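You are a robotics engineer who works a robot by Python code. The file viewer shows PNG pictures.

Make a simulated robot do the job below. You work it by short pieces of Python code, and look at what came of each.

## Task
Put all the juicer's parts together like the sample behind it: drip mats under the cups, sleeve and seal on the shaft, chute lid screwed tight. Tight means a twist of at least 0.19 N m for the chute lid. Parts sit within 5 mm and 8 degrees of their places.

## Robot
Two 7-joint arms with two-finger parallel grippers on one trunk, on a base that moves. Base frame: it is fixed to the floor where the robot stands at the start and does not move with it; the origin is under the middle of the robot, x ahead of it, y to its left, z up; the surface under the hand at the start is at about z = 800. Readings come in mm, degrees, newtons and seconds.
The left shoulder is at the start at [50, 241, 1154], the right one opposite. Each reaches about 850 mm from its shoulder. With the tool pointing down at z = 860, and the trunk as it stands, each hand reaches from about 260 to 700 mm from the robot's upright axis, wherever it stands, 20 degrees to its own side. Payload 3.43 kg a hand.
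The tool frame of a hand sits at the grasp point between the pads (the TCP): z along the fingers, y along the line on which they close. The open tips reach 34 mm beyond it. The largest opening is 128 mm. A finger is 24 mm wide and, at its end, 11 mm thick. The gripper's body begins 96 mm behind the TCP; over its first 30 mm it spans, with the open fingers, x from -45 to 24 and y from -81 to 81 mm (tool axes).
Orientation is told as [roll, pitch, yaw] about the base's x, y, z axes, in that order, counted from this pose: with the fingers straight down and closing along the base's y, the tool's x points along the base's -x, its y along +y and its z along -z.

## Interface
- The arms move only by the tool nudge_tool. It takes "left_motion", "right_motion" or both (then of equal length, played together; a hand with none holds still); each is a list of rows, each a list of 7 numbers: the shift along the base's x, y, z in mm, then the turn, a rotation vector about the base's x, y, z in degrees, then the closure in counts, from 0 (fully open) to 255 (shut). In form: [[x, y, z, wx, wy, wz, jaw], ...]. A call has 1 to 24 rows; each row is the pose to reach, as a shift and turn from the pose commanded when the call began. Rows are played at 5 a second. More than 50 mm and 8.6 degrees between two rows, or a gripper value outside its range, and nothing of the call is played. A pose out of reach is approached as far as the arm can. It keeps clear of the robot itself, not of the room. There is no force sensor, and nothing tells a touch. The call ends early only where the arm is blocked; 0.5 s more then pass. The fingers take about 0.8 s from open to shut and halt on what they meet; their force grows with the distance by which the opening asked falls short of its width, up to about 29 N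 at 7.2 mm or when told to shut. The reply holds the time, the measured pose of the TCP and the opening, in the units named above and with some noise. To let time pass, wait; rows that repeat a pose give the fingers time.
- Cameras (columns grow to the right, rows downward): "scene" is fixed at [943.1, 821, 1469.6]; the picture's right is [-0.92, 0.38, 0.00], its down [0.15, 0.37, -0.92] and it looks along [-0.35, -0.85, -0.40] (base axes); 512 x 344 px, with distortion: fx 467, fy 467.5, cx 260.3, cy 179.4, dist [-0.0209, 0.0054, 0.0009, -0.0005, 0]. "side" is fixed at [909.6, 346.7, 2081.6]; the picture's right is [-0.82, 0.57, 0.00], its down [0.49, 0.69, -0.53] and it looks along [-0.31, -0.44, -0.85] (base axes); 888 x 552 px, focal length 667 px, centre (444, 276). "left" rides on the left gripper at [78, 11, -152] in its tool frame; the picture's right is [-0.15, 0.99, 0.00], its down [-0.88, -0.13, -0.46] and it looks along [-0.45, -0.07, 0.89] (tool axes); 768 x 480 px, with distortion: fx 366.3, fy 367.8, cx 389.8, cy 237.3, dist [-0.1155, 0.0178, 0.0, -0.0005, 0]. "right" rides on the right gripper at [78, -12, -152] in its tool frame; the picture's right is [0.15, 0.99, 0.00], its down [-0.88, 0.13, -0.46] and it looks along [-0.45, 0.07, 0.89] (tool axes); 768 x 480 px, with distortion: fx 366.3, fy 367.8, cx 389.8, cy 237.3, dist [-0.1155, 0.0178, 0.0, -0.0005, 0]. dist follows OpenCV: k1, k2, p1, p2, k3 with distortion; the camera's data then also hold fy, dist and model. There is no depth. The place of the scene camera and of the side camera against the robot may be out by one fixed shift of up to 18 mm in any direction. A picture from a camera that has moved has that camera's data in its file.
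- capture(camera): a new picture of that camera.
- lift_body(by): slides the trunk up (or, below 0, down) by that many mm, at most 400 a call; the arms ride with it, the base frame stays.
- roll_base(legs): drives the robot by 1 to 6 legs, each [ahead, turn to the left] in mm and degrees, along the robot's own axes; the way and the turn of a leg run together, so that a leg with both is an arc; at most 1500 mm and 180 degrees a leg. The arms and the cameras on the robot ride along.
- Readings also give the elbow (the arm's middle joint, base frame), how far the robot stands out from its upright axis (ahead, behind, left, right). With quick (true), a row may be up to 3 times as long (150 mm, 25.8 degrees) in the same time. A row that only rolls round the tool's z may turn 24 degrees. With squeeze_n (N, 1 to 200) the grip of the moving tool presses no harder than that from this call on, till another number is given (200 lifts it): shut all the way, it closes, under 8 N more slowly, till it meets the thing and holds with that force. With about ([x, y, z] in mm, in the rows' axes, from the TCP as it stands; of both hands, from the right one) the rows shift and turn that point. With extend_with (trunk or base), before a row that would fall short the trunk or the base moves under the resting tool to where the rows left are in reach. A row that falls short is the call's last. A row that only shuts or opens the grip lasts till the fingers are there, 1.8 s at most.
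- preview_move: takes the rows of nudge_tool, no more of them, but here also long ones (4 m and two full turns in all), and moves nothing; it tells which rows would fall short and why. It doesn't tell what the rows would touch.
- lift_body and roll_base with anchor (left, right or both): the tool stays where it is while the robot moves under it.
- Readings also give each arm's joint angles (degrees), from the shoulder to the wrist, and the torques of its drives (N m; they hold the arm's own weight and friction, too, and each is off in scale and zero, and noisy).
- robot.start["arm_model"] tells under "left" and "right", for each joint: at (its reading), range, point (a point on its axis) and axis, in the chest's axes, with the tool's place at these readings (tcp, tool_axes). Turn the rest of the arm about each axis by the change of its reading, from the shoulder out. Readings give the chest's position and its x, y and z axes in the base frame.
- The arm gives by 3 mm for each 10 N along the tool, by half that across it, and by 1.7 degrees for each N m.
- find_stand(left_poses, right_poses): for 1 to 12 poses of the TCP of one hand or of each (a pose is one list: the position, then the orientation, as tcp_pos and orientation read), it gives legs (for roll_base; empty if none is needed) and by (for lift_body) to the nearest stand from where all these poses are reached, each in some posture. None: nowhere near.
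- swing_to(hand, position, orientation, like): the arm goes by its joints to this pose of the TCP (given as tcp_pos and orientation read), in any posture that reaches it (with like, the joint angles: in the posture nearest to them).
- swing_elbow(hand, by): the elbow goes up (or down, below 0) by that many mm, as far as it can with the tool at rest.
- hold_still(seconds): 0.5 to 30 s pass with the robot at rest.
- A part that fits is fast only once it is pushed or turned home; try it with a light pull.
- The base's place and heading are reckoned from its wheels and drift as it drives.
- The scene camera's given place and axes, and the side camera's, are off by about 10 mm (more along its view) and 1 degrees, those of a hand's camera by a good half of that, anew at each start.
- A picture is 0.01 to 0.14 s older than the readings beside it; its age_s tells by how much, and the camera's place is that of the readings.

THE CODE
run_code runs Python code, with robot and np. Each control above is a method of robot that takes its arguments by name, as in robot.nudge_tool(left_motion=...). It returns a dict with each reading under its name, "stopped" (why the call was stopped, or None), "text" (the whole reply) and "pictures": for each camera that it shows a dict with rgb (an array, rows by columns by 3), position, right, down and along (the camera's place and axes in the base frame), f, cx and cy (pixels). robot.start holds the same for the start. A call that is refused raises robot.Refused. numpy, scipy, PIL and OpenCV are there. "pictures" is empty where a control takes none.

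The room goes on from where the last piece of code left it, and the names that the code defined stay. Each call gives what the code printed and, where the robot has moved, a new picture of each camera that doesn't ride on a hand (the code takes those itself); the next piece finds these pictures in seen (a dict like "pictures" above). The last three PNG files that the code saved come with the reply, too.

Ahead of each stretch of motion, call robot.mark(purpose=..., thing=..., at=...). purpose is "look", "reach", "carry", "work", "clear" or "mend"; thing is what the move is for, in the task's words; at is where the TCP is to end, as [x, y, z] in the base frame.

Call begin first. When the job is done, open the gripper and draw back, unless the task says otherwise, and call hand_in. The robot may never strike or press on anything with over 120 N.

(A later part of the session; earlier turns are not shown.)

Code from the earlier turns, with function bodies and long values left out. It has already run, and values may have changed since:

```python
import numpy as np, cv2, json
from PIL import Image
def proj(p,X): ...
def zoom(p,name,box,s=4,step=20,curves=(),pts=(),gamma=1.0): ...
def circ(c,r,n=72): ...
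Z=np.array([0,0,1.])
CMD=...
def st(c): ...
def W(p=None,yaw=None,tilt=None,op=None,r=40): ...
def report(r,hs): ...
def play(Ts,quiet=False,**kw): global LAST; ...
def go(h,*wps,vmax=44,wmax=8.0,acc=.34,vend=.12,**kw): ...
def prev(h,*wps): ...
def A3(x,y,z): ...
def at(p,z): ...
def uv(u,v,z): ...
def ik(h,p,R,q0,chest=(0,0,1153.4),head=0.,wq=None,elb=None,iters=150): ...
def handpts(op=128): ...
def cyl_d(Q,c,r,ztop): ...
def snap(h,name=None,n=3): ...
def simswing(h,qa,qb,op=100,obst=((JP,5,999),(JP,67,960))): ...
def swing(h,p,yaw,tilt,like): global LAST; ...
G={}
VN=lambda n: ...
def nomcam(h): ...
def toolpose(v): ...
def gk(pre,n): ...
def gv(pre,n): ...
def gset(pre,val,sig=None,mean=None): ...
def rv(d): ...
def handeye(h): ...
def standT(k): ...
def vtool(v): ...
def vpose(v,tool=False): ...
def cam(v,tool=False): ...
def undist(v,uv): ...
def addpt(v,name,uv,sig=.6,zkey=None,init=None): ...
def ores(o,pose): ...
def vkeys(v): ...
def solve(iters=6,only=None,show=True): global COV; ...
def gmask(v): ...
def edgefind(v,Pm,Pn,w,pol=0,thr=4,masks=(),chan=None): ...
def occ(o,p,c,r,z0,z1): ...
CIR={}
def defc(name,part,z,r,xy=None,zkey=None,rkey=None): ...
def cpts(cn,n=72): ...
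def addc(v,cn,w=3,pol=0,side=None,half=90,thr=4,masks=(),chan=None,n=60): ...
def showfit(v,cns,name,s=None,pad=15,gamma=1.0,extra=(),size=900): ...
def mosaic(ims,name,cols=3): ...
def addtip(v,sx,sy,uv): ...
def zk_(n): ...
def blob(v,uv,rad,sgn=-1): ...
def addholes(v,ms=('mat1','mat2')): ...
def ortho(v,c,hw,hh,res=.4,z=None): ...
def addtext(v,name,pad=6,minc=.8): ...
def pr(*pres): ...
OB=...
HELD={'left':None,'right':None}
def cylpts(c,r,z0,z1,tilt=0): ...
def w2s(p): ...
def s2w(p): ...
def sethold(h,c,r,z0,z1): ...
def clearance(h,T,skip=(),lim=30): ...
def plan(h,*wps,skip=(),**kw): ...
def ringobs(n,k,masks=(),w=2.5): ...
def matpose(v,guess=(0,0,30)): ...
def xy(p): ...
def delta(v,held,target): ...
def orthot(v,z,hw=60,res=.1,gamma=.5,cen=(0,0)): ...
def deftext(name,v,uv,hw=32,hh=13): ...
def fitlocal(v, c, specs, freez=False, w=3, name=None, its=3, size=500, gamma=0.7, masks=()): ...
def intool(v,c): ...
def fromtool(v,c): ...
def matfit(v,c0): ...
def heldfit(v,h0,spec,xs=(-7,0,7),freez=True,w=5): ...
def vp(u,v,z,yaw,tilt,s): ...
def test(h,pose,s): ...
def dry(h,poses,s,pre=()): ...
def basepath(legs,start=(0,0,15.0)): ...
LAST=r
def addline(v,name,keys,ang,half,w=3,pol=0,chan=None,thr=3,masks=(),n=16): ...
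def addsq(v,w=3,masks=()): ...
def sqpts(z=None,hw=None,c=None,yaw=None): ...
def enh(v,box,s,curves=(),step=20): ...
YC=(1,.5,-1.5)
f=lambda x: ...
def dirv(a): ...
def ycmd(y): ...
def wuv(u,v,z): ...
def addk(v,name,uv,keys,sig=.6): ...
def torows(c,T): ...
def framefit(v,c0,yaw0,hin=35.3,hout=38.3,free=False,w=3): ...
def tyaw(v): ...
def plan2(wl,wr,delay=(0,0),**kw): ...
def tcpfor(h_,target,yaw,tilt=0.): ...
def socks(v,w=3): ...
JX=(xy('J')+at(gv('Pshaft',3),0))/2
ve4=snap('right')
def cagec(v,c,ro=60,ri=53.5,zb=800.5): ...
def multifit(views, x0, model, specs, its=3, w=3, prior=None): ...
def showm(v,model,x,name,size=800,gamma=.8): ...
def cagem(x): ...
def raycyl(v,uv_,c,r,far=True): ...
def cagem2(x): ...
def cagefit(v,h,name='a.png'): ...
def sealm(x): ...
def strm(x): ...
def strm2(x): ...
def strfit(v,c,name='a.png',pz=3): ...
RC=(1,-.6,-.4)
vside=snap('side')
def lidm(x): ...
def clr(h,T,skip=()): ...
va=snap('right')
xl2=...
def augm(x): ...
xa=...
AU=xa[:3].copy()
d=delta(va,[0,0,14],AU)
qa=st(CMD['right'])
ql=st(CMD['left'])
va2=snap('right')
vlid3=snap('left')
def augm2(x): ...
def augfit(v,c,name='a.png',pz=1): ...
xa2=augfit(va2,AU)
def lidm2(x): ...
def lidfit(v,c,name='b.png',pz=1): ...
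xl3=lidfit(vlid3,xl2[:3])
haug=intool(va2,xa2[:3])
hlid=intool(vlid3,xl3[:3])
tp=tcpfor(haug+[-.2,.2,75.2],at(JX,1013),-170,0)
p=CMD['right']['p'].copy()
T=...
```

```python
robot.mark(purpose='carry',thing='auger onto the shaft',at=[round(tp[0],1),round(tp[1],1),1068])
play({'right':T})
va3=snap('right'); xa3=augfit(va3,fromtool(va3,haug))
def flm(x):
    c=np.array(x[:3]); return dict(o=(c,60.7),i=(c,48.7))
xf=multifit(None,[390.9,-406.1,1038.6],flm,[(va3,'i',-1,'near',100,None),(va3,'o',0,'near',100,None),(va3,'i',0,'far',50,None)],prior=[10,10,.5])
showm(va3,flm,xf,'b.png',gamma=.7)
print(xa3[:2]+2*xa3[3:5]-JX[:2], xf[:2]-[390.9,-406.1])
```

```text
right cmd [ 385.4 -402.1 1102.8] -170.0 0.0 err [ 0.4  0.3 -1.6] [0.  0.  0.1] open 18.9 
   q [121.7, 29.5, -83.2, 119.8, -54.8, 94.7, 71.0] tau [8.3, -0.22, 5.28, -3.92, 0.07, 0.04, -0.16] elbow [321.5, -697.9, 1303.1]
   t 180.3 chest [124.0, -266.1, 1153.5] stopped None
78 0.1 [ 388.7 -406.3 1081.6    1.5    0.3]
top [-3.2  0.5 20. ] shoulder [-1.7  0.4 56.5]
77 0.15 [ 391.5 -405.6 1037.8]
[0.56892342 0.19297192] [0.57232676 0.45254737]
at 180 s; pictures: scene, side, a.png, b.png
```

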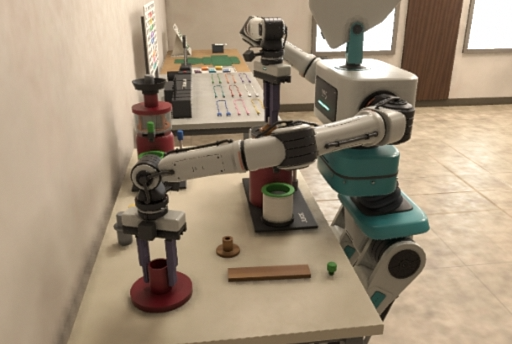

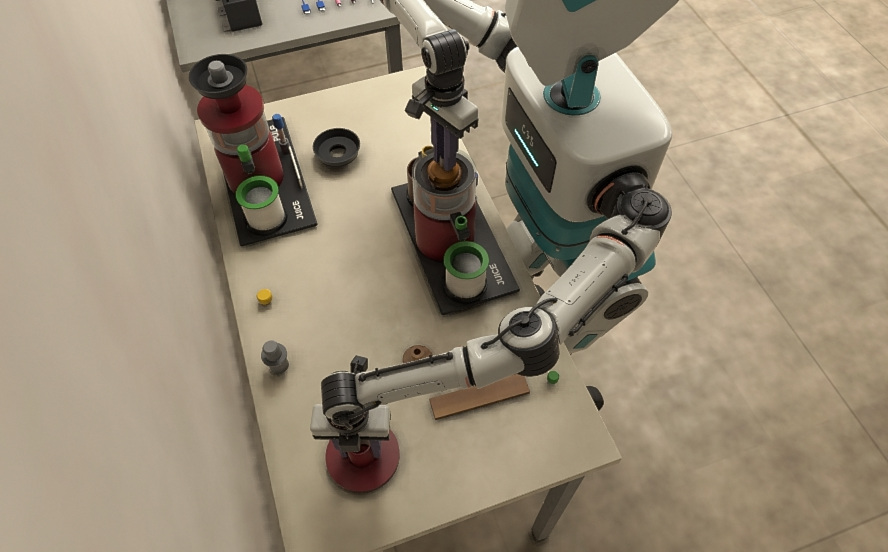

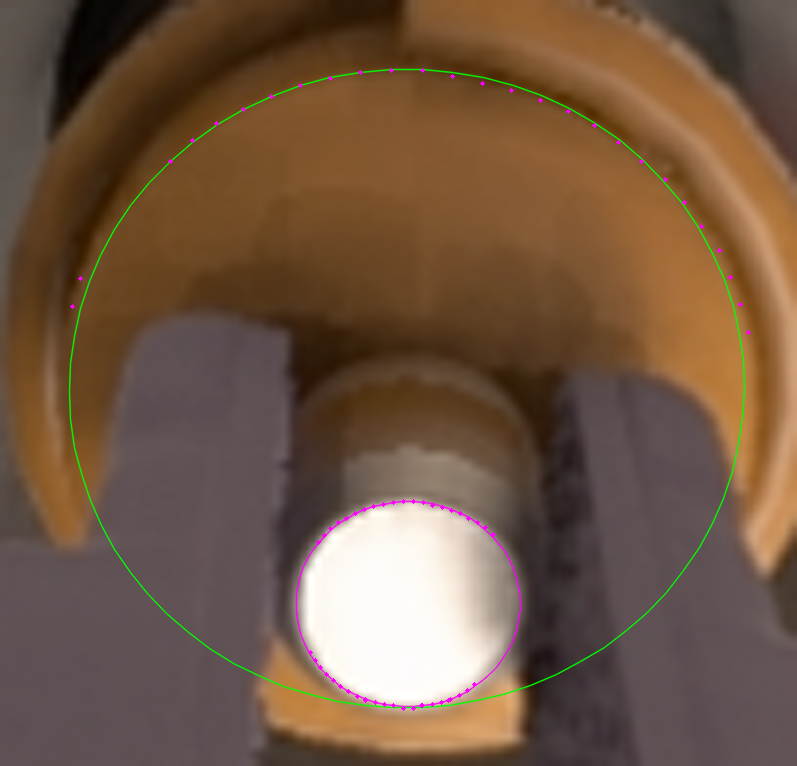

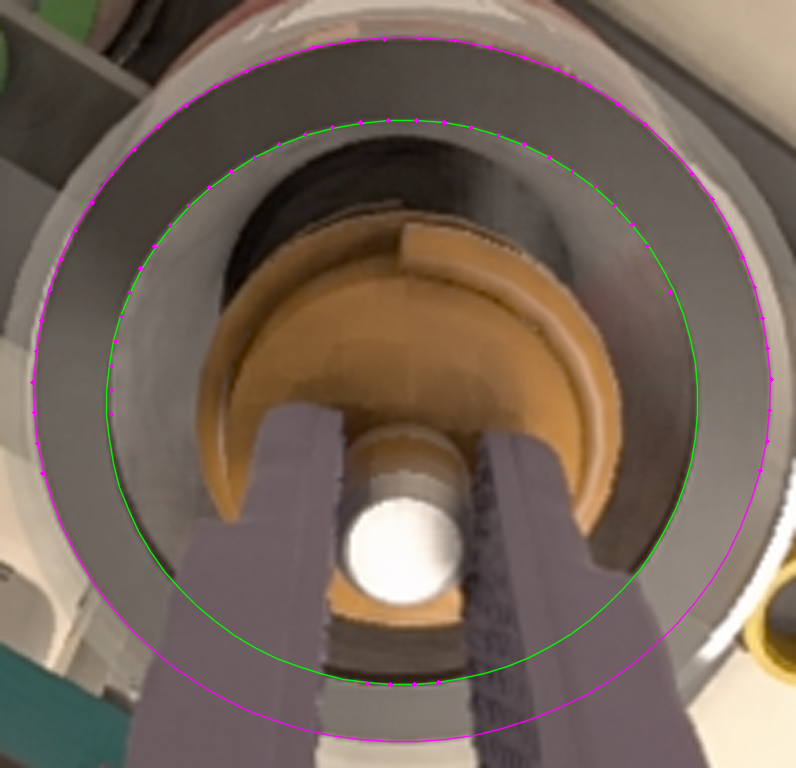

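```python
box=(335,140,450,255)
A_=zoom(va2,None,box,5,10,gamma=.7); B_=zoom(va3,None,box,5,10,gamma=.7)
Image.fromarray(np.hstack([A_,B_])).save('a.png')
def shift(v1,v2,box,m=5):
    g=lambda v:cv2.GaussianBlur(np.log(v['rgb'].astype(np.float32).mean(2)+10),(0,0),.7)
    def e(v):
        a=g(v); return np.dstack([cv2.Sobel(a,cv2.CV_32F,1,0),cv2.Sobel(a,cv2.CV_32F,0,1)])
    x0,y0,x1,y1=box; k=8
    a=cv2.resize(e(v1)[y0:y1,x0:x1],None,fx=k,fy=k,interpolation=cv2.INTER_CUBIC); b=cv2.resize(e(v2)[y0-m:y1+m,x0-m:x1+m],None,fx=k,fy=k,interpolation=cv2.INTER_CUBIC)
    r=cv2.matchTemplate(b,a,cv2.TM_CCORR_NORMED); _,mx,_,l=cv2.minMaxLoc(r); return np.array(l)/k-m,round(mx,2)
print('helix end',shift(va2,va3,(375,150,410,170)),'left edge',shift(va2,va3,(350,165,372,185)),'right',shift(va2,va3,(410,160,430,182)),'pin base',shift(va2,va3,(385,185,402,200)),'finger',shift(va2,va3,(358,185,380,196)))
```

```text
helix end (array([-0.375, -0.25 ]), 0.91) left edge (array([ 0.5 , -0.25]), 0.96) right (array([-0.625,  0.25 ]), 0.94) pin base (array([0., 0.]), 0.98) finger (array([0.25, 0.  ]), 0.97)
at 180 s; pictures: a.png
```

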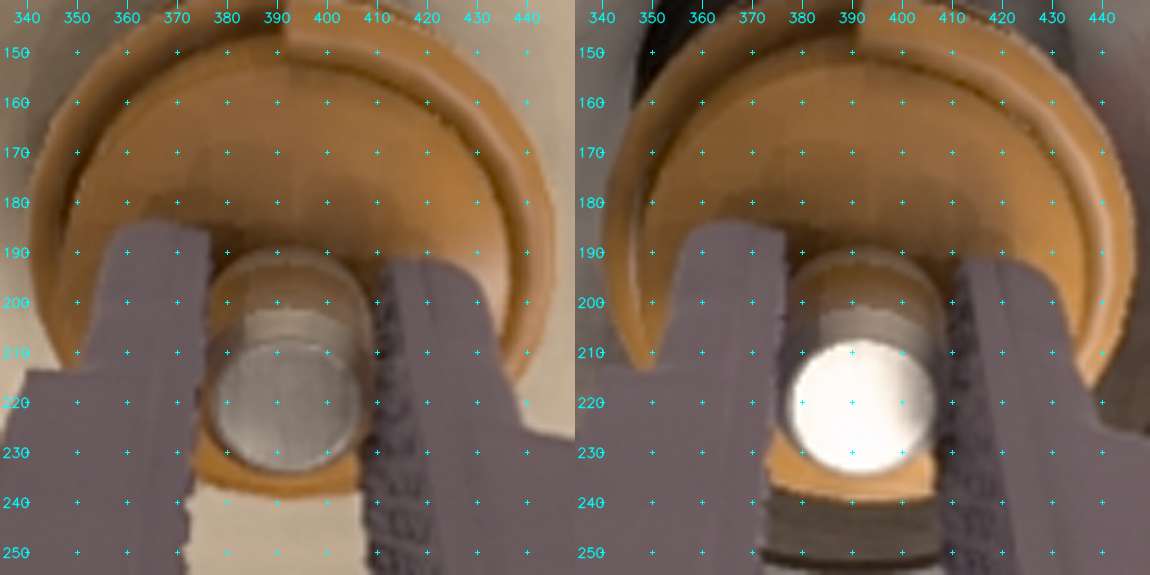

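```python
hab=np.array([-0.7,0.45,89.8]); print(fromtool(va3,hab))
d=delta(va3,hab,at(JX+[0.4,0.2,0],978.5)); print(d)
p=CMD['right']['p'].copy(); q=p+[d[0],d[1],0]
play({'right':np.array([np.r_[q+[0,0,-z],-170,0,12] for z in (2,5,8,11,14)])})
va4=snap('right'); print(fromtool(va4,hab))
print('pin base',shift(va3,va4,(385,185,402,200)),'helix',shift(va3,va4,(375,150,410,170)))
```

```text
[ 391.16751172 -405.83529106 1011.86448275]
[  0.358223     0.15981957 -33.36448275]
right cmd [ 385.8 -401.9 1088.8] -170.0 0.0 err [ 0.  -0.5  0.2] [-0.03  0.2   0.  ] open 18.9 
   q [120.4, 29.5, -84.3, 121.1, -56.5, 93.4, 71.5] tau [8.72, -0.49, 5.12, -3.35, -0.39, -0.14, -0.16] elbow [323.5, -696.1, 1296.8]
   t 181.6 chest [123.9, -266.0, 1153.5] stopped None
[ 391.47684595 -406.03401852  998.99829195]
pin base (array([0., 0.]), 0.99) helix (array([-0.125,  0.   ]), 0.99)
at 182 s; pictures: scene, side
```

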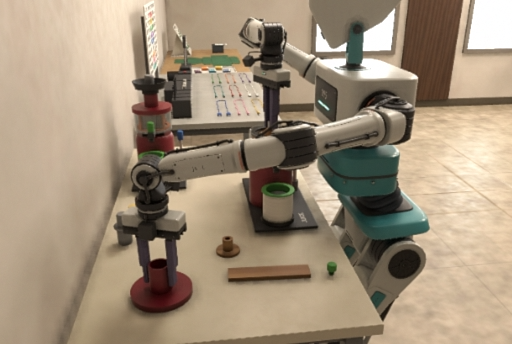

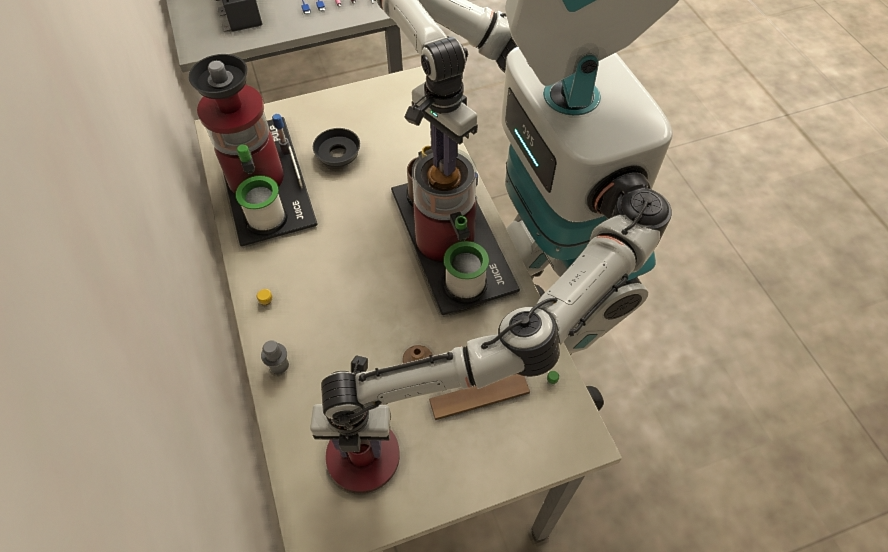

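```python
q=CMD['right']['p'].copy()
play({'right':np.array([np.r_[q+[0,0,-z],-170,0,12] for z in (5,12,17,20.5,22)])})
va5=snap('right'); print(fromtool(va5,hab))
print('pin base',shift(va3,va5,(385,185,402,200)),'helix',shift(va3,va5,(375,150,410,170)))
zoom(va5,'a.png',(270,70,520,300),3.6,0,gamma=.7);
```

```text
right cmd [ 385.8 -401.9 1066.8] -170.0 0.0 err [0.5 0.4 4.3] [ 0.08  0.12 -0.  ] open 18.9 
   q [118.6, 29.7, -85.6, 123.1, -58.9, 91.5, 72.3] tau [5.48, -1.35, 2.2, -2.22, -0.81, -0.27, -0.13] elbow [331.0, -697.9, 1288.3]
   t 182.8 chest [123.2, -264.3, 1152.7] stopped None
[ 391.84385998 -405.3464331   980.99102146]
pin base (array([ 0.   , -0.125]), 0.99) helix (array([-0.125,  0.375]), 0.9)
at 183 s; pictures: scene, side, a.png
```

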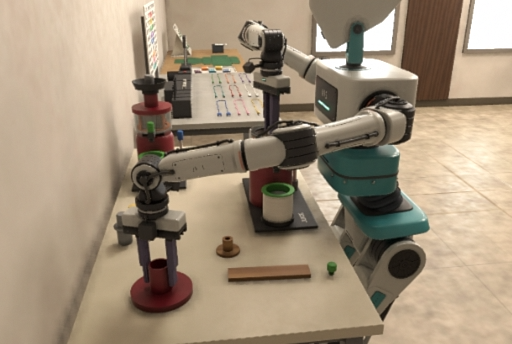

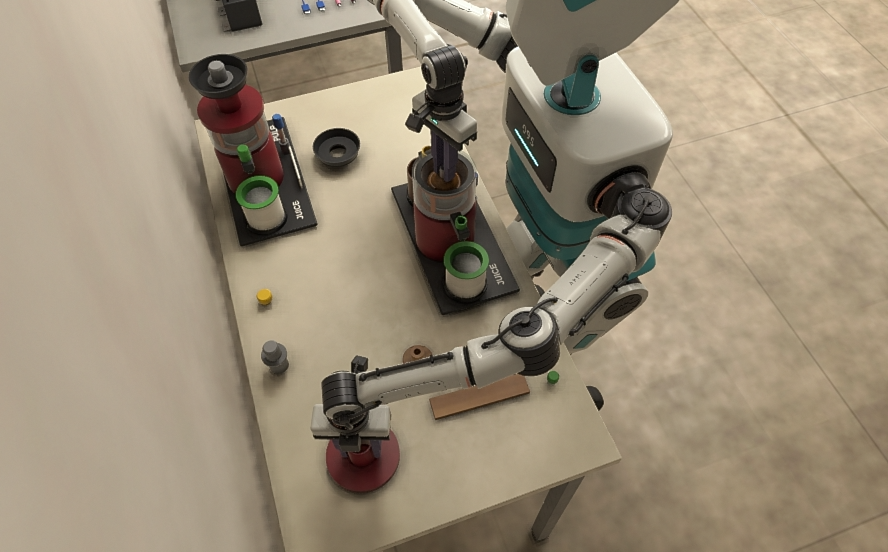

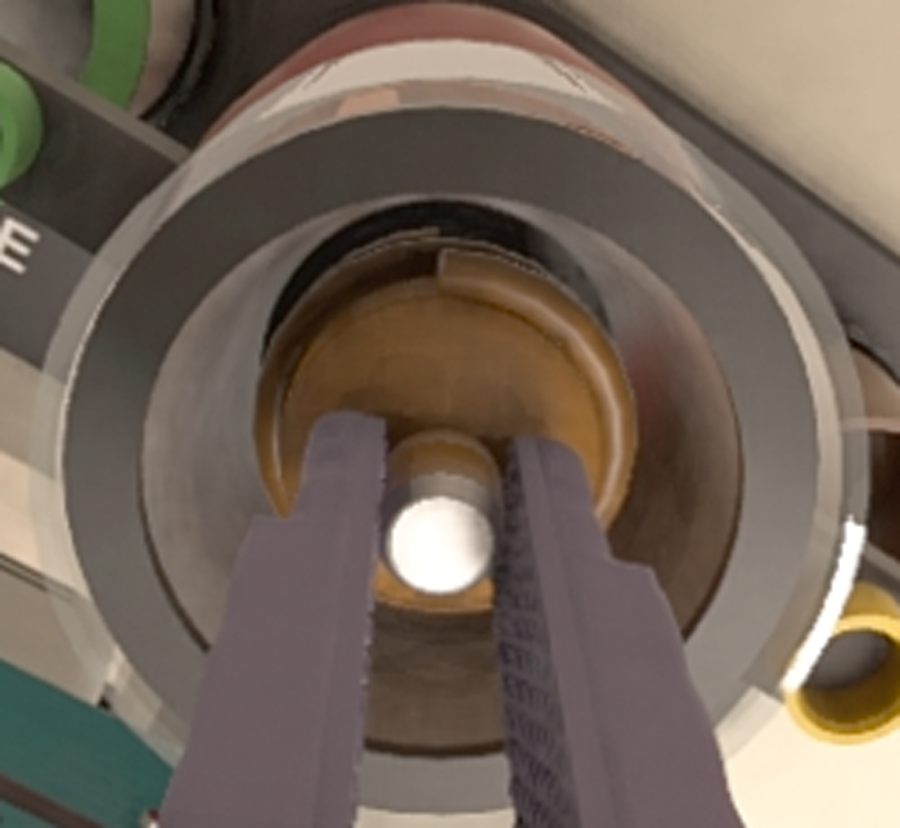

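```python
p=CMD['right']['p'].copy()
robot.mark(purpose='clear',thing='auger',at=list(np.round(p+[0,0,3],1)))
play({'right':np.array([np.r_[p+[0,0,3],-170,0,38]])}); HELD['right']=None
va6=snap('right'); zoom(va6,'a.png',(270,70,520,300),3.6,0,curves=[proj(cam(va6),circ(at(JX,1056.2),7.9)),proj(cam(va6),circ(at(JX,1019.7),27.6))],gamma=.7)
OB['shaft']=(at(JX,0),10,1057)
YP=gv('Pyplug',3); print(YP)
def hv(h,v,tilt): 
    t=np.radians(tilt); return np.array([h*np.cos(t)+v*np.sin(t),0,h*np.sin(t)-v*np.cos(t)])
hy=hv(11,-20.3,30); ty=tcpfor(hy,YP,-178,30); print(hy,ty)
OB.pop('lid',None); OB.pop('chute',None); sethold('left',xl3[:3],70.5,800.5,815)
tl=tcpfor(hlid+[0,0,78.9],at(JX,1052),50,0); print(tl)
p=CMD['right']['p'].copy(); pl=CMD['left']['p'].copy()
Ts=plan2([W(pl+[0,0,60],r=50),W([660,-190,1090],53,0,r=110),W([tl[0]+70,tl[1]+55,1150],50,0,r=50),W([tl[0],tl[1],1146],50,0,r=12),W(tl,50,0)],
         [W(p+[0,0,45],r=25),W([590,-470,1085],-176,14,50,r=110),W(ty+[-25,0,62],-178,30,54)],delay=(4,0),vmax=42)
print(np.round(Ts['left']).tolist()); print(np.round(Ts['right']).tolist()); print(clr('left',Ts['left'][:-3]),clr('right',Ts['right'][2:]))
```

```text
right cmd [ 385.8 -401.9 1069.8] -170.0 0.0 err [ 1.4 -0.2 -1.8] [ 0.08  0.12 -0.1 ] open 38.1 
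   q [118.5, 29.7, -85.8, 123.1, -59.1, 91.4, 72.3] tau [8.55, -1.12, 4.87, -2.7, 0.14, 0.12, -0.08] elbow [330.0, -697.5, 1286.0]
   t 183.6 chest [124.9, -265.3, 1152.0] stopped None
[ 808.51556335 -495.64466926  826.48250128]
[-0.62372056  0.         23.0803157 ] [ 792.53942087 -486.79692901  846.78250128]
[ 384.78895868 -402.85444494 1117.23330296]
23 rows: every row is in reach | near: {'left': {'bowl': (8, 23.0), 'shaft': (0, 22.0)}, 'right': {'shaft': (11, 0.0), 'bowl': (0, 0.0)}}
[[799.0, -66.0, 866.0, 55.0, 0.0, 39.0], [799.0, -66.0, 866.0, 55.0, 0.0, 39.0], [799.0, -66.0, 866.0, 55.0, 0.0, 39.0], [799.0, -66.0, 866.0, 55.0, 0.0, 39.0], [799.0, -66.0, 880.0, 55.0, 0.0, 39.0], [798.0, -67.0, 908.0, 55.0, 0.0, 39.0], [783.0, -80.0, 944.0, 55.0, 0.0, 39.0], [761.0, -101.0, 972.0, 54.0, 0.0, 39.0], [737.0, -121.0, 999.0, 54.0, 0.0, 39.0], [714.0, -142.0, 1026.0, 54.0, 0.0, 39.0], [689.0, -164.0, 1051.0, 53.0, 0.0, 39.0], [662.0, -186.0, 1073.0, 53.0, 0.0, 39.0], [633.0, -210.0, 1091.0, 53.0, 0.0, 39.0], [603.0, -234.0, 1105.0, 52.0, 0.0, 39.0], [571.0, -258.0, 1116.0, 52.0, 0.0, 39.0], [539.0, -283.0, 1125.0, 51.0, 0.0, 39.0], [507.0, -307.0, 1135.0, 51.0, 0.0, 39.0], [475.0, -332.0, 1143.0, 50.0, 0.0, 39.0], [443.0, -357.0, 1148.0, 50.0, 0.0, 39.0], [410.0, -383.0, 1147.0, 50.0, 0.0, 39.0], [386.0, -402.0, 1141.0, 50.0, 0.0, 39.0], [385.0, -403.0, 1122.0, 50.0, 0.0, 39.0], [385.0, -403.0, 1117.0, 50.0, 0.0, 39.0]]
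[[386.0, -402.0, 1083.0, -170.0, 0.0, 38.0], [392.0, -404.0, 1109.0, -170.0, 0.0, 38.0], [429.0, -416.0, 1108.0, -171.0, 3.0, 41.0], [466.0, -429.0, 1103.0, -172.0, 6.0, 43.0], [504.0, -441.0, 1097.0, -173.0, 8.0, 45.0], [541.0, -452.0, 1087.0, -174.0, 11.0, 47.0], [577.0, -462.0, 1073.0, -175.0, 13.0, 49.0], [611.0, -469.0, 1054.0, -176.0, 16.0, 50.0], [643.0, -474.0, 1030.0, -177.0, 19.0, 51.0], [672.0, -478.0, 1004.0, -177.0, 21.0, 52.0], [700.0, -480.0, 975.0, -177.0, 24.0, 52.0], [729.0, -483.0, 947.0, -178.0, 26.0, 53.0], [751.0, -485.0, 925.0, -178.0, 29.0, 54.0], [764.0, -486.0, 912.0, -178.0, 30.0, 54.0], [768.0, -487.0, 909.0, -178.0, 30.0, 54.0], [768.0, -487.0, 909.0, -178.0, 30.0, 54.0], [768.0, -487.0, 909.0, -178.0, 30.0, 54.0], [768.0, -487.0, 909.0, -178.0, 30.0, 54.0], [768.0, -487.0, 909.0, -178.0, 30.0, 54.0], [768.0, -487.0, 909.0, -178.0, 30.0, 54.0], [768.0, -487.0, 909.0, -178.0, 30.0, 54.0], [768.0, -487.0, 909.0, -178.0, 30.0, 54.0], [768.0, -487.0, 909.0, -178.0, 30.0, 54.0]]
{'bowl': (29, 17.2), 'shaft': (25, 20.0)} {'shaft': (27, 0.0), 'bowl': (24, 2.0)}
at 184 s; pictures: scene, side, a.png
```

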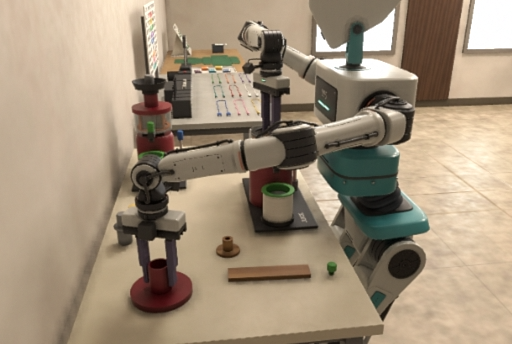

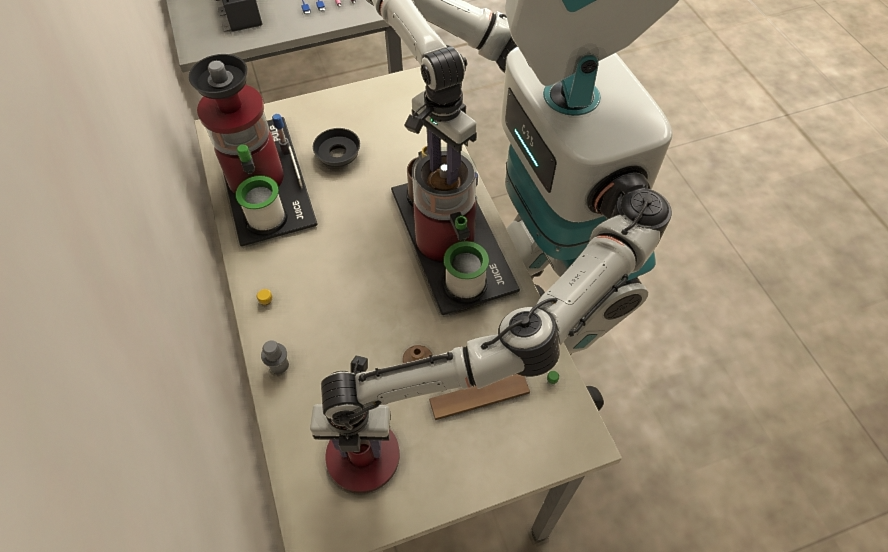

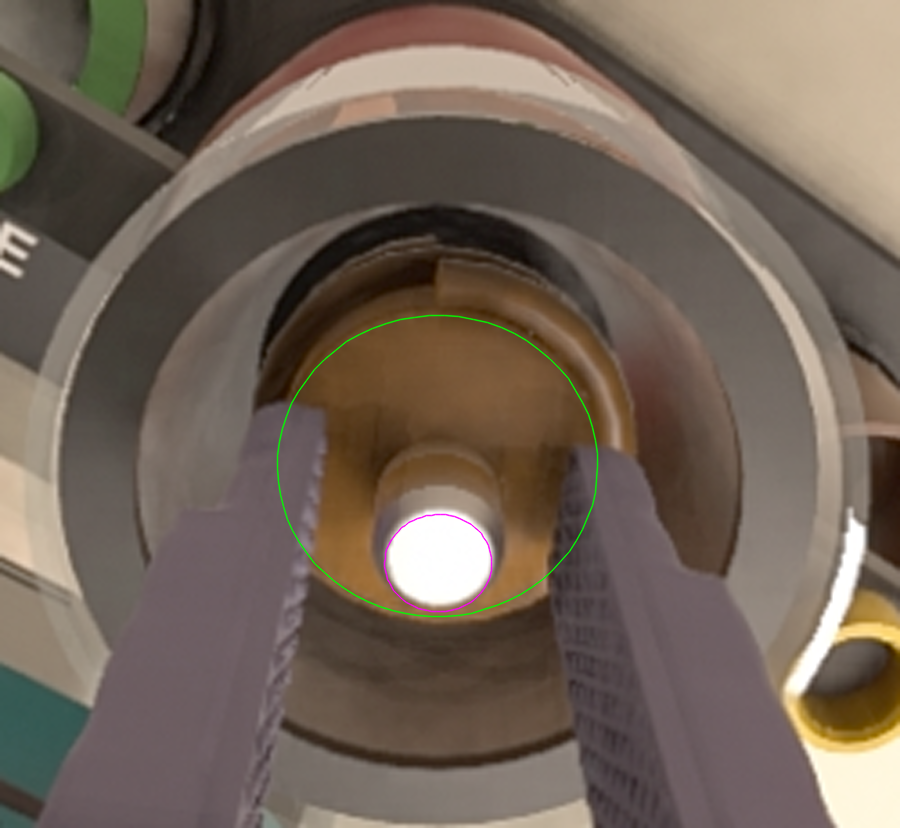

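```python
robot.mark(purpose='carry',thing='chute lid onto the bowl (left hand); right hand reaches for the yellow plug',at=[round(tl[0],1),round(tl[1],1),1101])
play(Ts)
vlid4=snap('left'); vy=snap('right')
xl4=lidfit(vlid4,fromtool(vlid4,hlid),'b.png')
print(xl4[:2]+xl4[3:5]*1.2-JX[:2])
Image.fromarray(vlid4['rgb']).save('a.png')
zoom(vy,'c.png',(330,130,450,250),7,0,curves=[proj(cam(vy),circ(YP,16.5))],gamma=.7);
print(LAST["left joints allow a turn about the tool's z of"] if "left joints allow a turn about the tool's z of" in LAST else '')
```

```text
left cmd [ 384.8 -402.9 1117.2] 50.0 0.0 err [ 2.7 -1.5  0.6] [-0.13 -0.15  0.  ] open 49.6 
   q [129.8, 0.3, -89.3, 94.3, 129.6, -87.9, 156.0] tau [9.95, 4.51, 4.9, -3.15, 0.13, -0.01, -0.1] elbow [453.2, -110.3, 1349.3]
right cmd [ 767.5 -486.8  908.8] -178.0 30.0 err [ 0.5 -0.5 -1.4] [ 0.18 -0.09 -0.1 ] open 53.4 
   q [91.2, 17.9, -100.2, 66.9, -104.3, 57.2, 41.2] tau [15.39, -0.42, 6.19, -0.27, -0.24, -0.36, -0.11] elbow [398.2, -650.1, 1154.3]
   t 188.5 chest [124.9, -265.4, 1151.8] stopped None
100 0.16 [ 393.2 -406.7 1131.8   -0.    -0.1]
top [  0.3   0.1 -14.3] disc [ 0.4  0.2 51.1]
[ 2.02527154 -1.03942474]
[340.0, -40.0]
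at 189 s; pictures: scene, side, b.png, a.png, c.png
```

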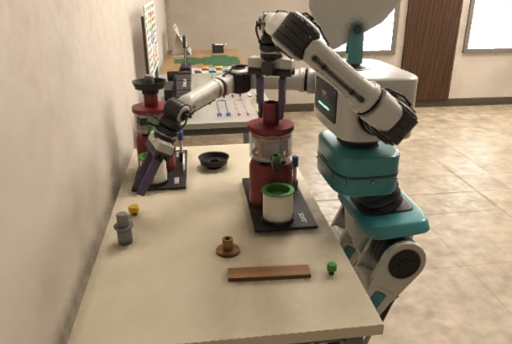

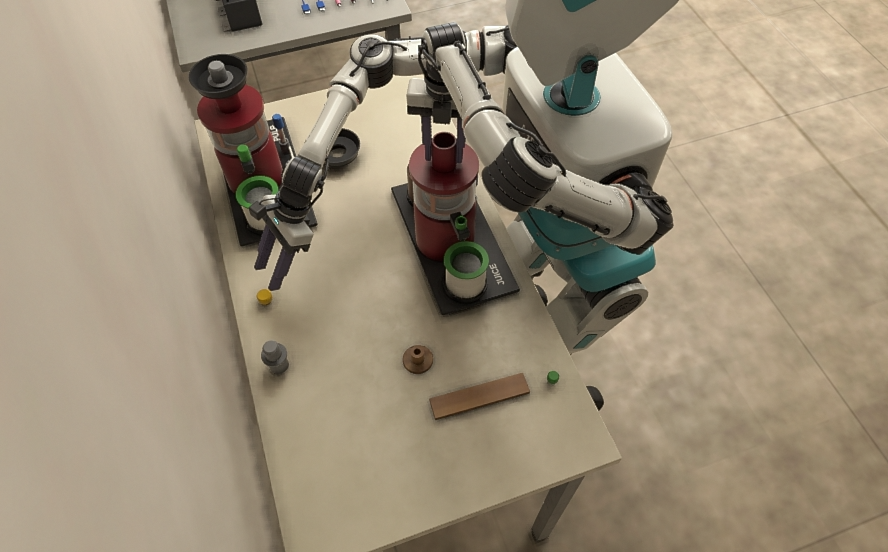

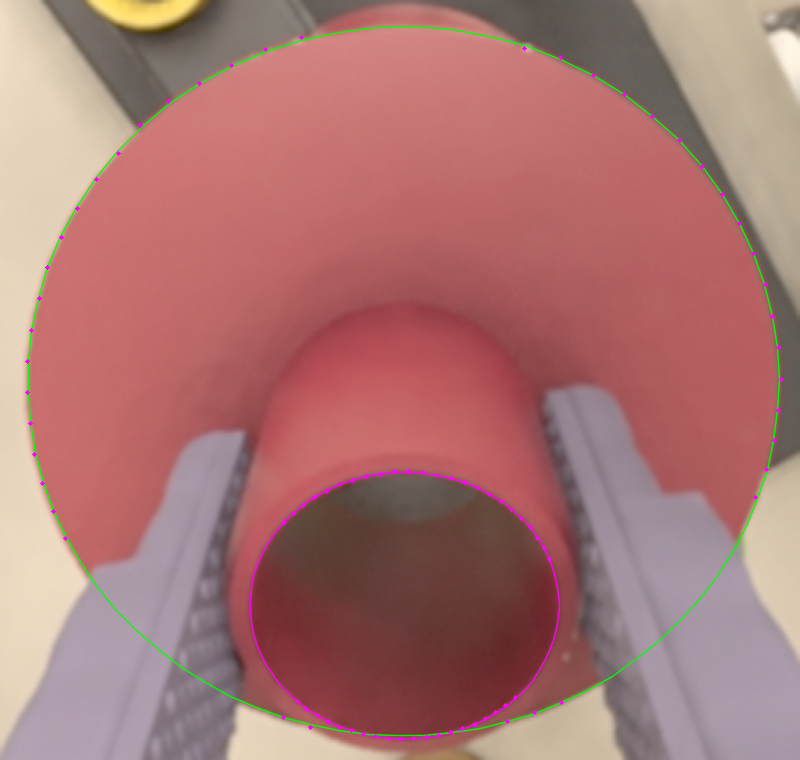

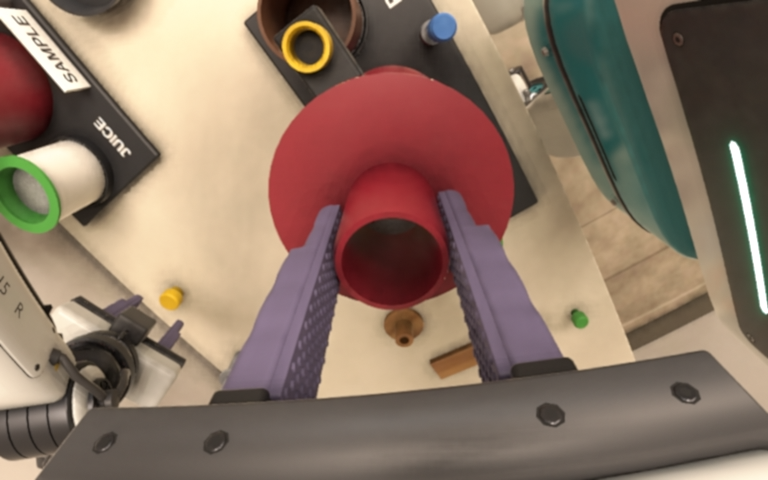

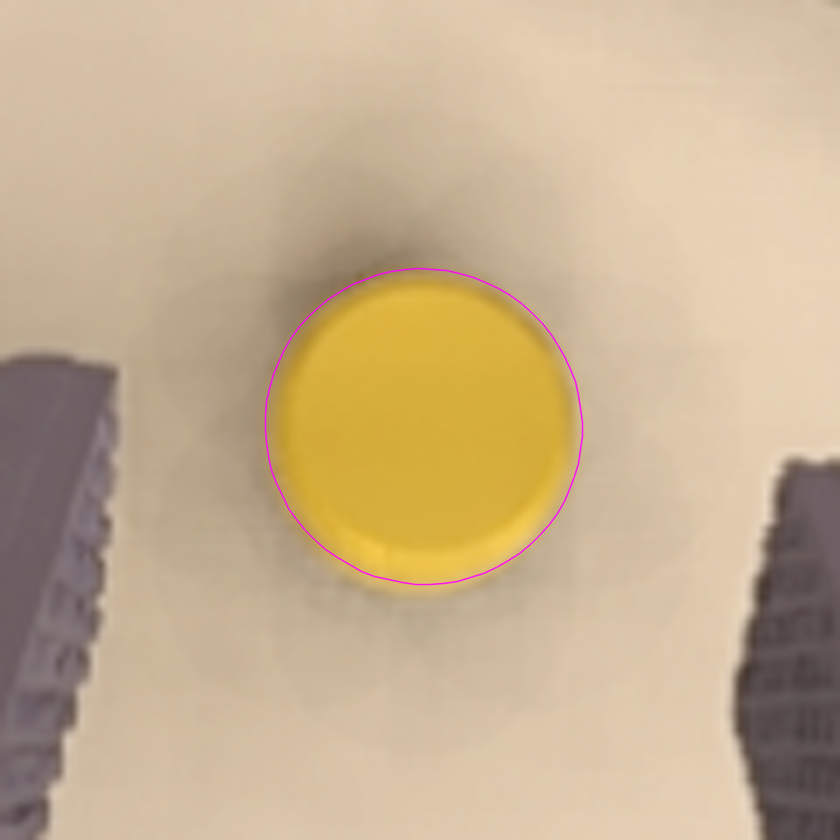

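```python
print({k:round(G[k],2) for k in G if k.startswith(('ys','gs'))}); print(CIR['ys2:out'] if 'ys2:out' in CIR else list(CIR)[:50])
YS=np.array([364.6,-502.8,1001.7]); GS=np.array([417.2,-307.4,1001.7])
def ysm(x):
    c=np.array(x[:3]); return dict(o=(c,x[3]),i=(c,x[4]))
for v in (ve4,va3,vlid4):
    xy_=multifit(None,[*YS,17,13],ysm,[(v,'o',-1,'far',100,YC),(v,'i',1,None,80,None)],prior=[10,10,.01,2,2])
showm(vlid4,ysm,xy_,'a.png',size=500);
```

```text
{'ysock.x': np.float64(760.79), 'ysock.y': np.float64(-212.61), 'ysock.z_out': np.float64(851.31), 'ysock.r_out': np.float64(15.81), 'ysock.r_in': np.float64(12.53), 'gsock.x': np.float64(711.55), 'gsock.y': np.float64(-408.1), 'gsock.r_out': np.float64(11.13), 'gsock.r_in': np.float64(8.65), 'ys2.x': np.float64(364.83), 'ys2.y': np.float64(-503.13), 'ys2.z_out': np.float64(1001.6), 'gs2.x': np.float64(417.44), 'gs2.y': np.float64(-307.44)}
['ys2.x', 'ys2.y', 'ys2.z_out', 'ysock.r_out']
71 0.26 [ 364.9 -502.8 1001.7   15.4   12.5]
111 0.08 [ 364.8 -504.3 1001.7   15.1   12.6]
105 0.21 [ 366.7 -503.5 1001.7   16.8   11.1]
at 189 s; pictures: a.png
```

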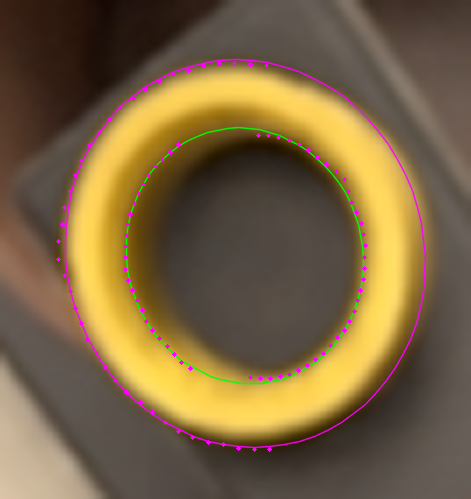

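```python
vside2=snap('side'); vsc2=snap('scene')
xf2=multifit(None,[390.9,-406.1,1038.6],flm,[(vside,'o',0,'near',130,None),(vside,'i',0,'near',130,None)],prior=[10,10,.01],w=1.5)
A_=showm(vside,flm,xf2,None,size=600,gamma=.7)
zl=xl4[2]
def lidm3(x):
    c=np.array(x[:3]); return dict(ci=(c,20.8),co=(c,24.8),dt=(c-65.4*Z,70.2),db=(c-79*Z,70.2))
for sp in ([(vside2,'dt',-1,'far',110,RC),(vside2,'db',-1,'near',90,RC)],[(vsc2,'dt',-1,'far',110,RC),(vsc2,'db',-1,'near',90,RC)],[(vside2,'dt',-1,'far',110,RC),(vside2,'db',-1,'near',90,RC),(vsc2,'dt',-1,'far',110,RC),(vsc2,'db',-1,'near',90,RC)]):
    x_=multifit(None,[392,-406,zl-.5],lidm3,sp,prior=[10,10,.3],w=2)
B_=showm(vside2,lidm3,x_,'b.png',size=700,gamma=.7); showm(vsc2,lidm3,x_,'c.png',size=700,gamma=.7); Image.fromarray(A_).save('a.png')
# other landmarks in the left view
for nm,P_ in (('yplug',YP),('gplug',gv('Pgplug',3))):
    print(nm,proj(cam(vlid4),P_[None]))
print(vtool(vlid4)[0],vtool(snap('left'))[0],vtool(snap('left'))[0])
```

```text
97 0.23 [ 391.6 -407.  1038.6]
60 0.17 [ 392.3 -407.8 1131.3]
74 0.29 [ 393.3 -404.7 1131.2]
131 0.19 [ 391.7 -408.7 1130. ]
yplug [[169.45740137 300.68174234]]
gplug [[582.31935877 321.09220388]]
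[ 393.44435774 -406.62572733 1117.4763483 ] [ 393.44435774 -406.62572733 1117.4763483 ] [ 393.44435774 -406.62572733 1117.4763483 ]
at 189 s; pictures: b.png, c.png, a.png
```

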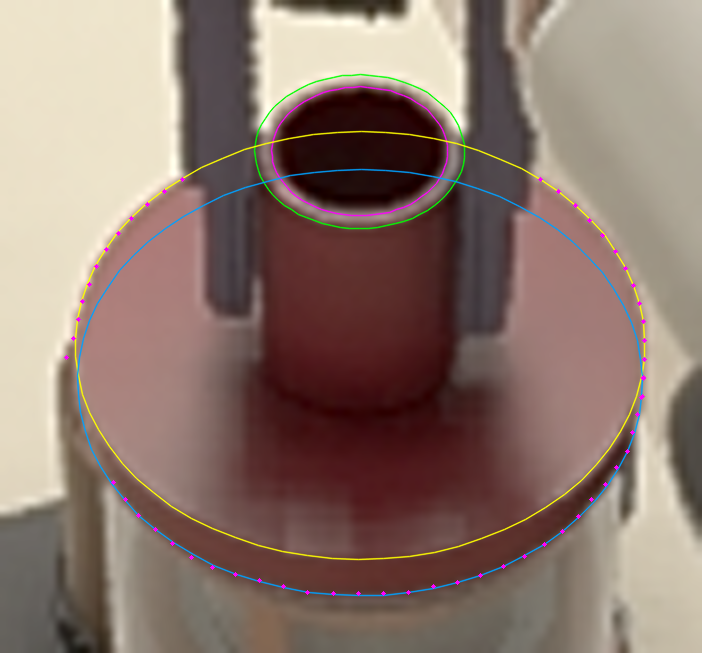

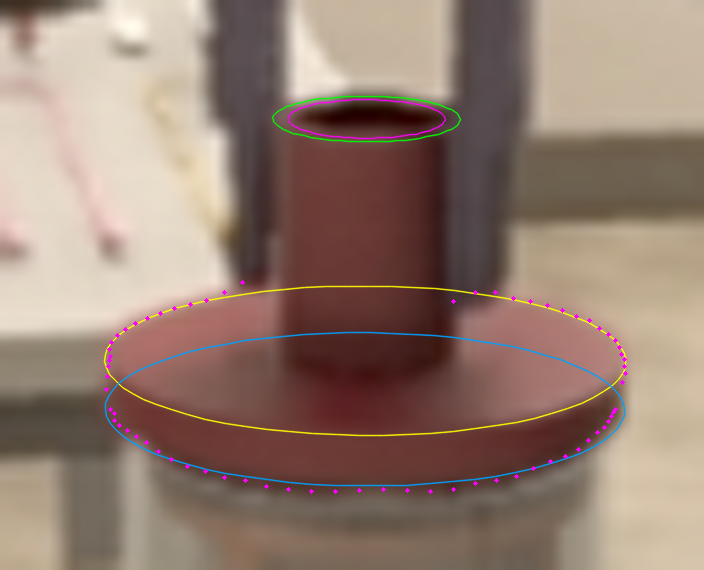

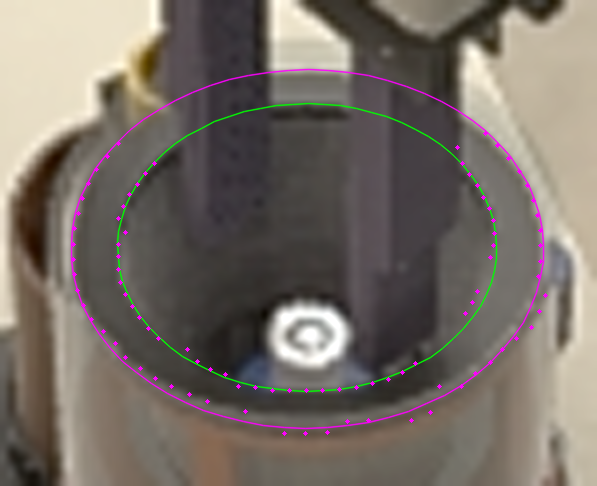

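```python
p=CMD['left']['p'].copy(); q=p+[-0.3,0.2,0]
r=play({'left':np.array([np.r_[q+[0,0,-z],50,0,39] for z in (3,6,9,12)])})
vlid5=snap('left'); print(vtool(vlid5)[0]); xl5=lidfit(vlid5,fromtool(vlid5,hlid),None)
```

```text
left cmd [ 384.5 -402.7 1105.2] 50.0 0.0 err [ 2.2  0.1 -0.6] [-0.08  0.06  0.1 ] open 49.6 
   q [128.8, 0.3, -90.0, 95.6, 128.8, -86.6, 156.6] tau [9.46, 3.54, 4.84, -2.92, 0.52, -0.06, -0.11] elbow [456.5, -109.6, 1347.1]
   t 189.8 chest [124.9, -265.3, 1151.8] stopped None
[ 392.52353158 -405.15227874 1104.54843512]
101 0.16 [ 392.4 -405.2 1118.7   -0.4   -0.1]
top [  0.2   0.1 -14.1] disc [ 0.4  0.2 51.3]
at 190 s; pictures: scene, side
```

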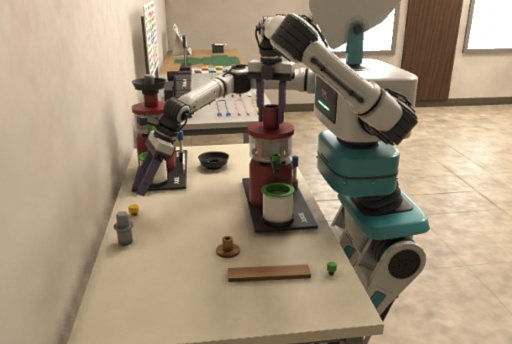

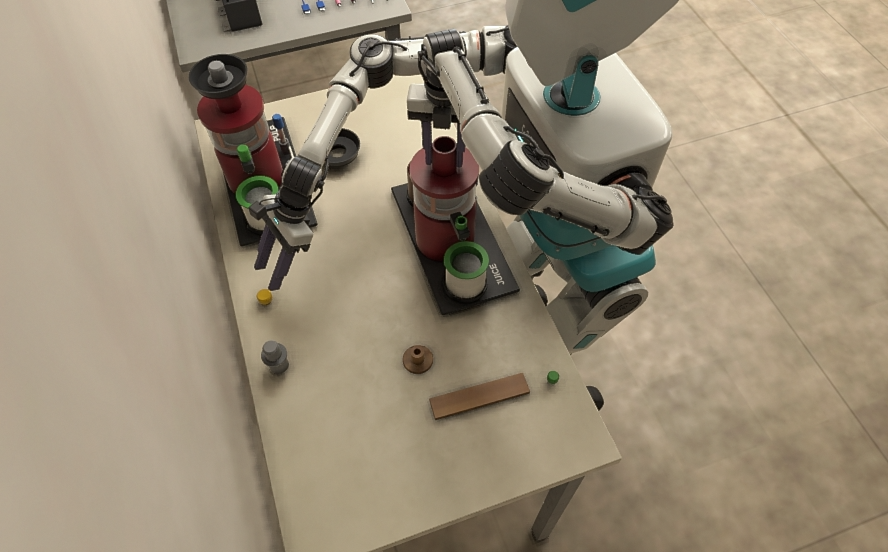

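```python
q=CMD['left']['p'].copy()
r=play({'left':np.array([np.r_[q+[-0.3,-0.2,-z],50,0,39] for z in (2,4.5)])})
vlid6=snap('left'); print(vtool(vlid6)[0]); xl6=lidfit(vlid6,fromtool(vlid6,hlid),None)
vsc3=snap('scene'); vside3=snap('side')
A_=zoom(vsc3,None,(240,95,305,170),8,0,gamma=.7); B_=zoom(vsc3,None,(120,75,185,150),8,0,gamma=.7); Image.fromarray(np.hstack([A_,B_])).save('a.png')
```

```text
left cmd [ 384.2 -402.9 1100.7] 50.0 0.0 err [2.7 0.2 3.9] [-0.08  0.06  0.1 ] open 49.6 
   q [128.7, 0.3, -90.1, 95.6, 128.7, -86.6, 156.6] tau [7.15, 0.57, 2.96, -0.8, 0.66, 0.09, -0.03] elbow [458.6, -109.4, 1346.8]
   t 190.3 chest [124.8, -265.2, 1152.0] stopped None
[ 392.72106807 -405.23410905 1104.52855626]
101 0.19 [ 392.6 -405.3 1118.6   -0.5   -0.2]
top [  0.2   0.1 -14.1] disc [ 0.4  0.3 51.3]
at 190 s; pictures: scene, side, a.png
```

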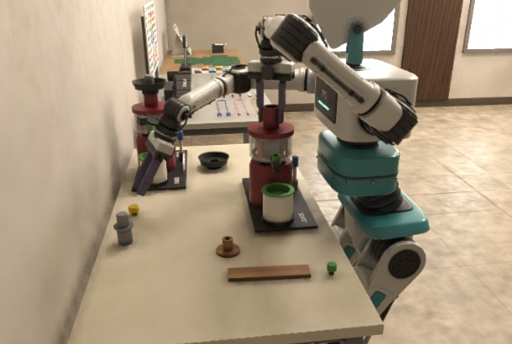

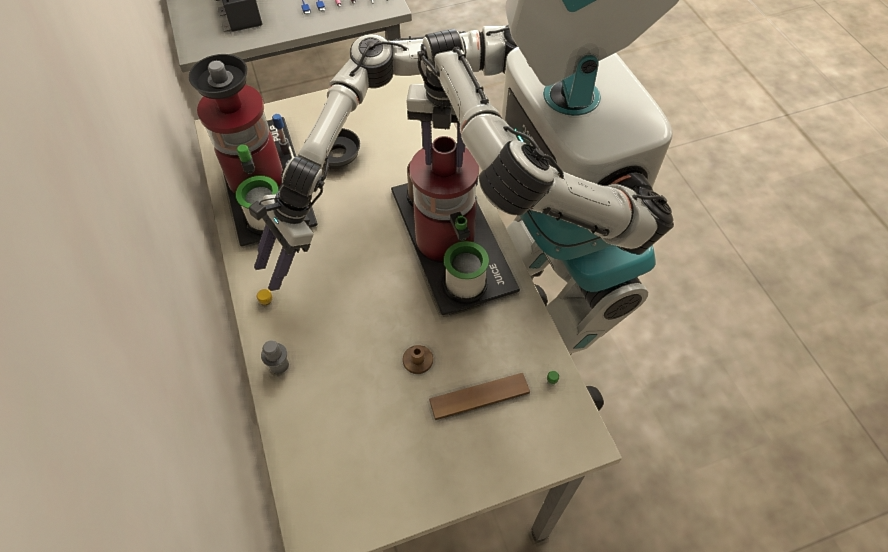

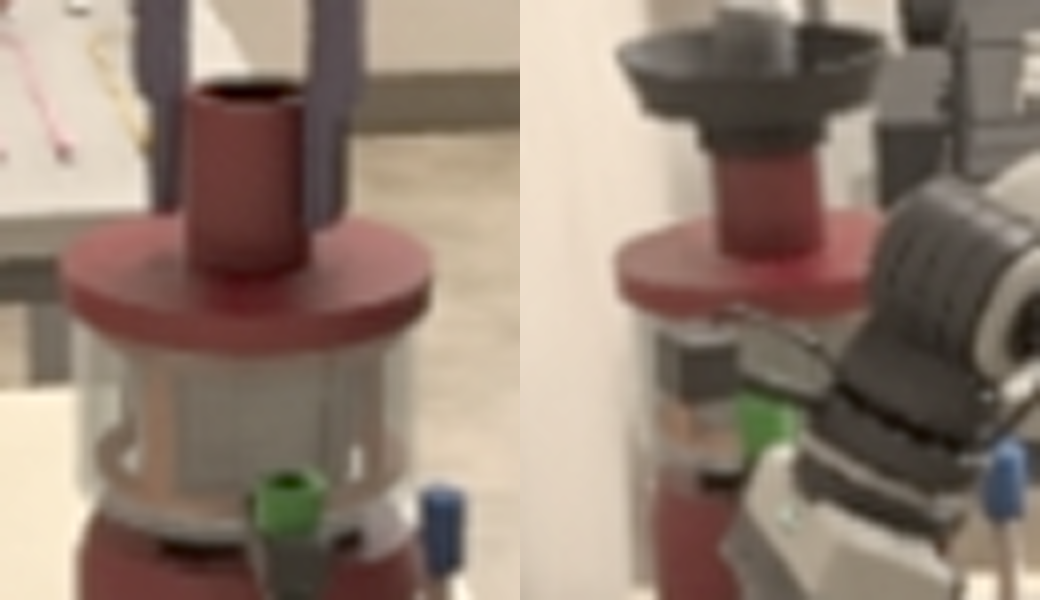

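```python
def turn(deg,step=20,op=None,**kw):
    c=CMD['left']; n=int(np.ceil(abs(deg)/step)); f=np.linspace(0,1,n+1)[1:]
    T=np.array([np.r_[c['p'],c['yaw']+deg*k,0,c['op'] if op is None else op] for k in f])
    r=play({'left':T},**kw); print('   z',r['left_tcp_pos'][2],'allow',r.get("left joints allow a turn about the tool's z of")); return r
robot.mark(purpose='work',thing='screw the chute lid tight',at=list(np.round(CMD['left']['p'],1)))
r=turn(-120,squeeze_n=16)
vlid7=snap('left'); xl7=lidfit(vlid7,fromtool(vlid7,hlid),None); Image.fromarray(vlid7['rgb']).save('a.png')
```

```text
left cmd [ 384.2 -402.9 1100.7] -70.0 0.0 err [ 2.2 -1.1  3. ] [ 0.03 -0.09  0.3 ] open 49.7 
   q [112.0, -2.3, -74.5, 95.5, 113.7, -101.4, 46.1] tau [8.63, 0.6, 3.48, -0.18, 0.63, -0.48, -0.15] elbow [495.3, -132.7, 1272.5]
   t 192.0 chest [124.7, -265.5, 1152.1] stopped None
   z 1103.7 allow [220.0, -160.0]
96 0.27 [ 392.  -406.8 1118.1   -0.6    0. ]
top [  0.2   0.  -14.1] disc [ 0.4 -0.6 51.3]
at 192 s; pictures: scene, side, a.png
```

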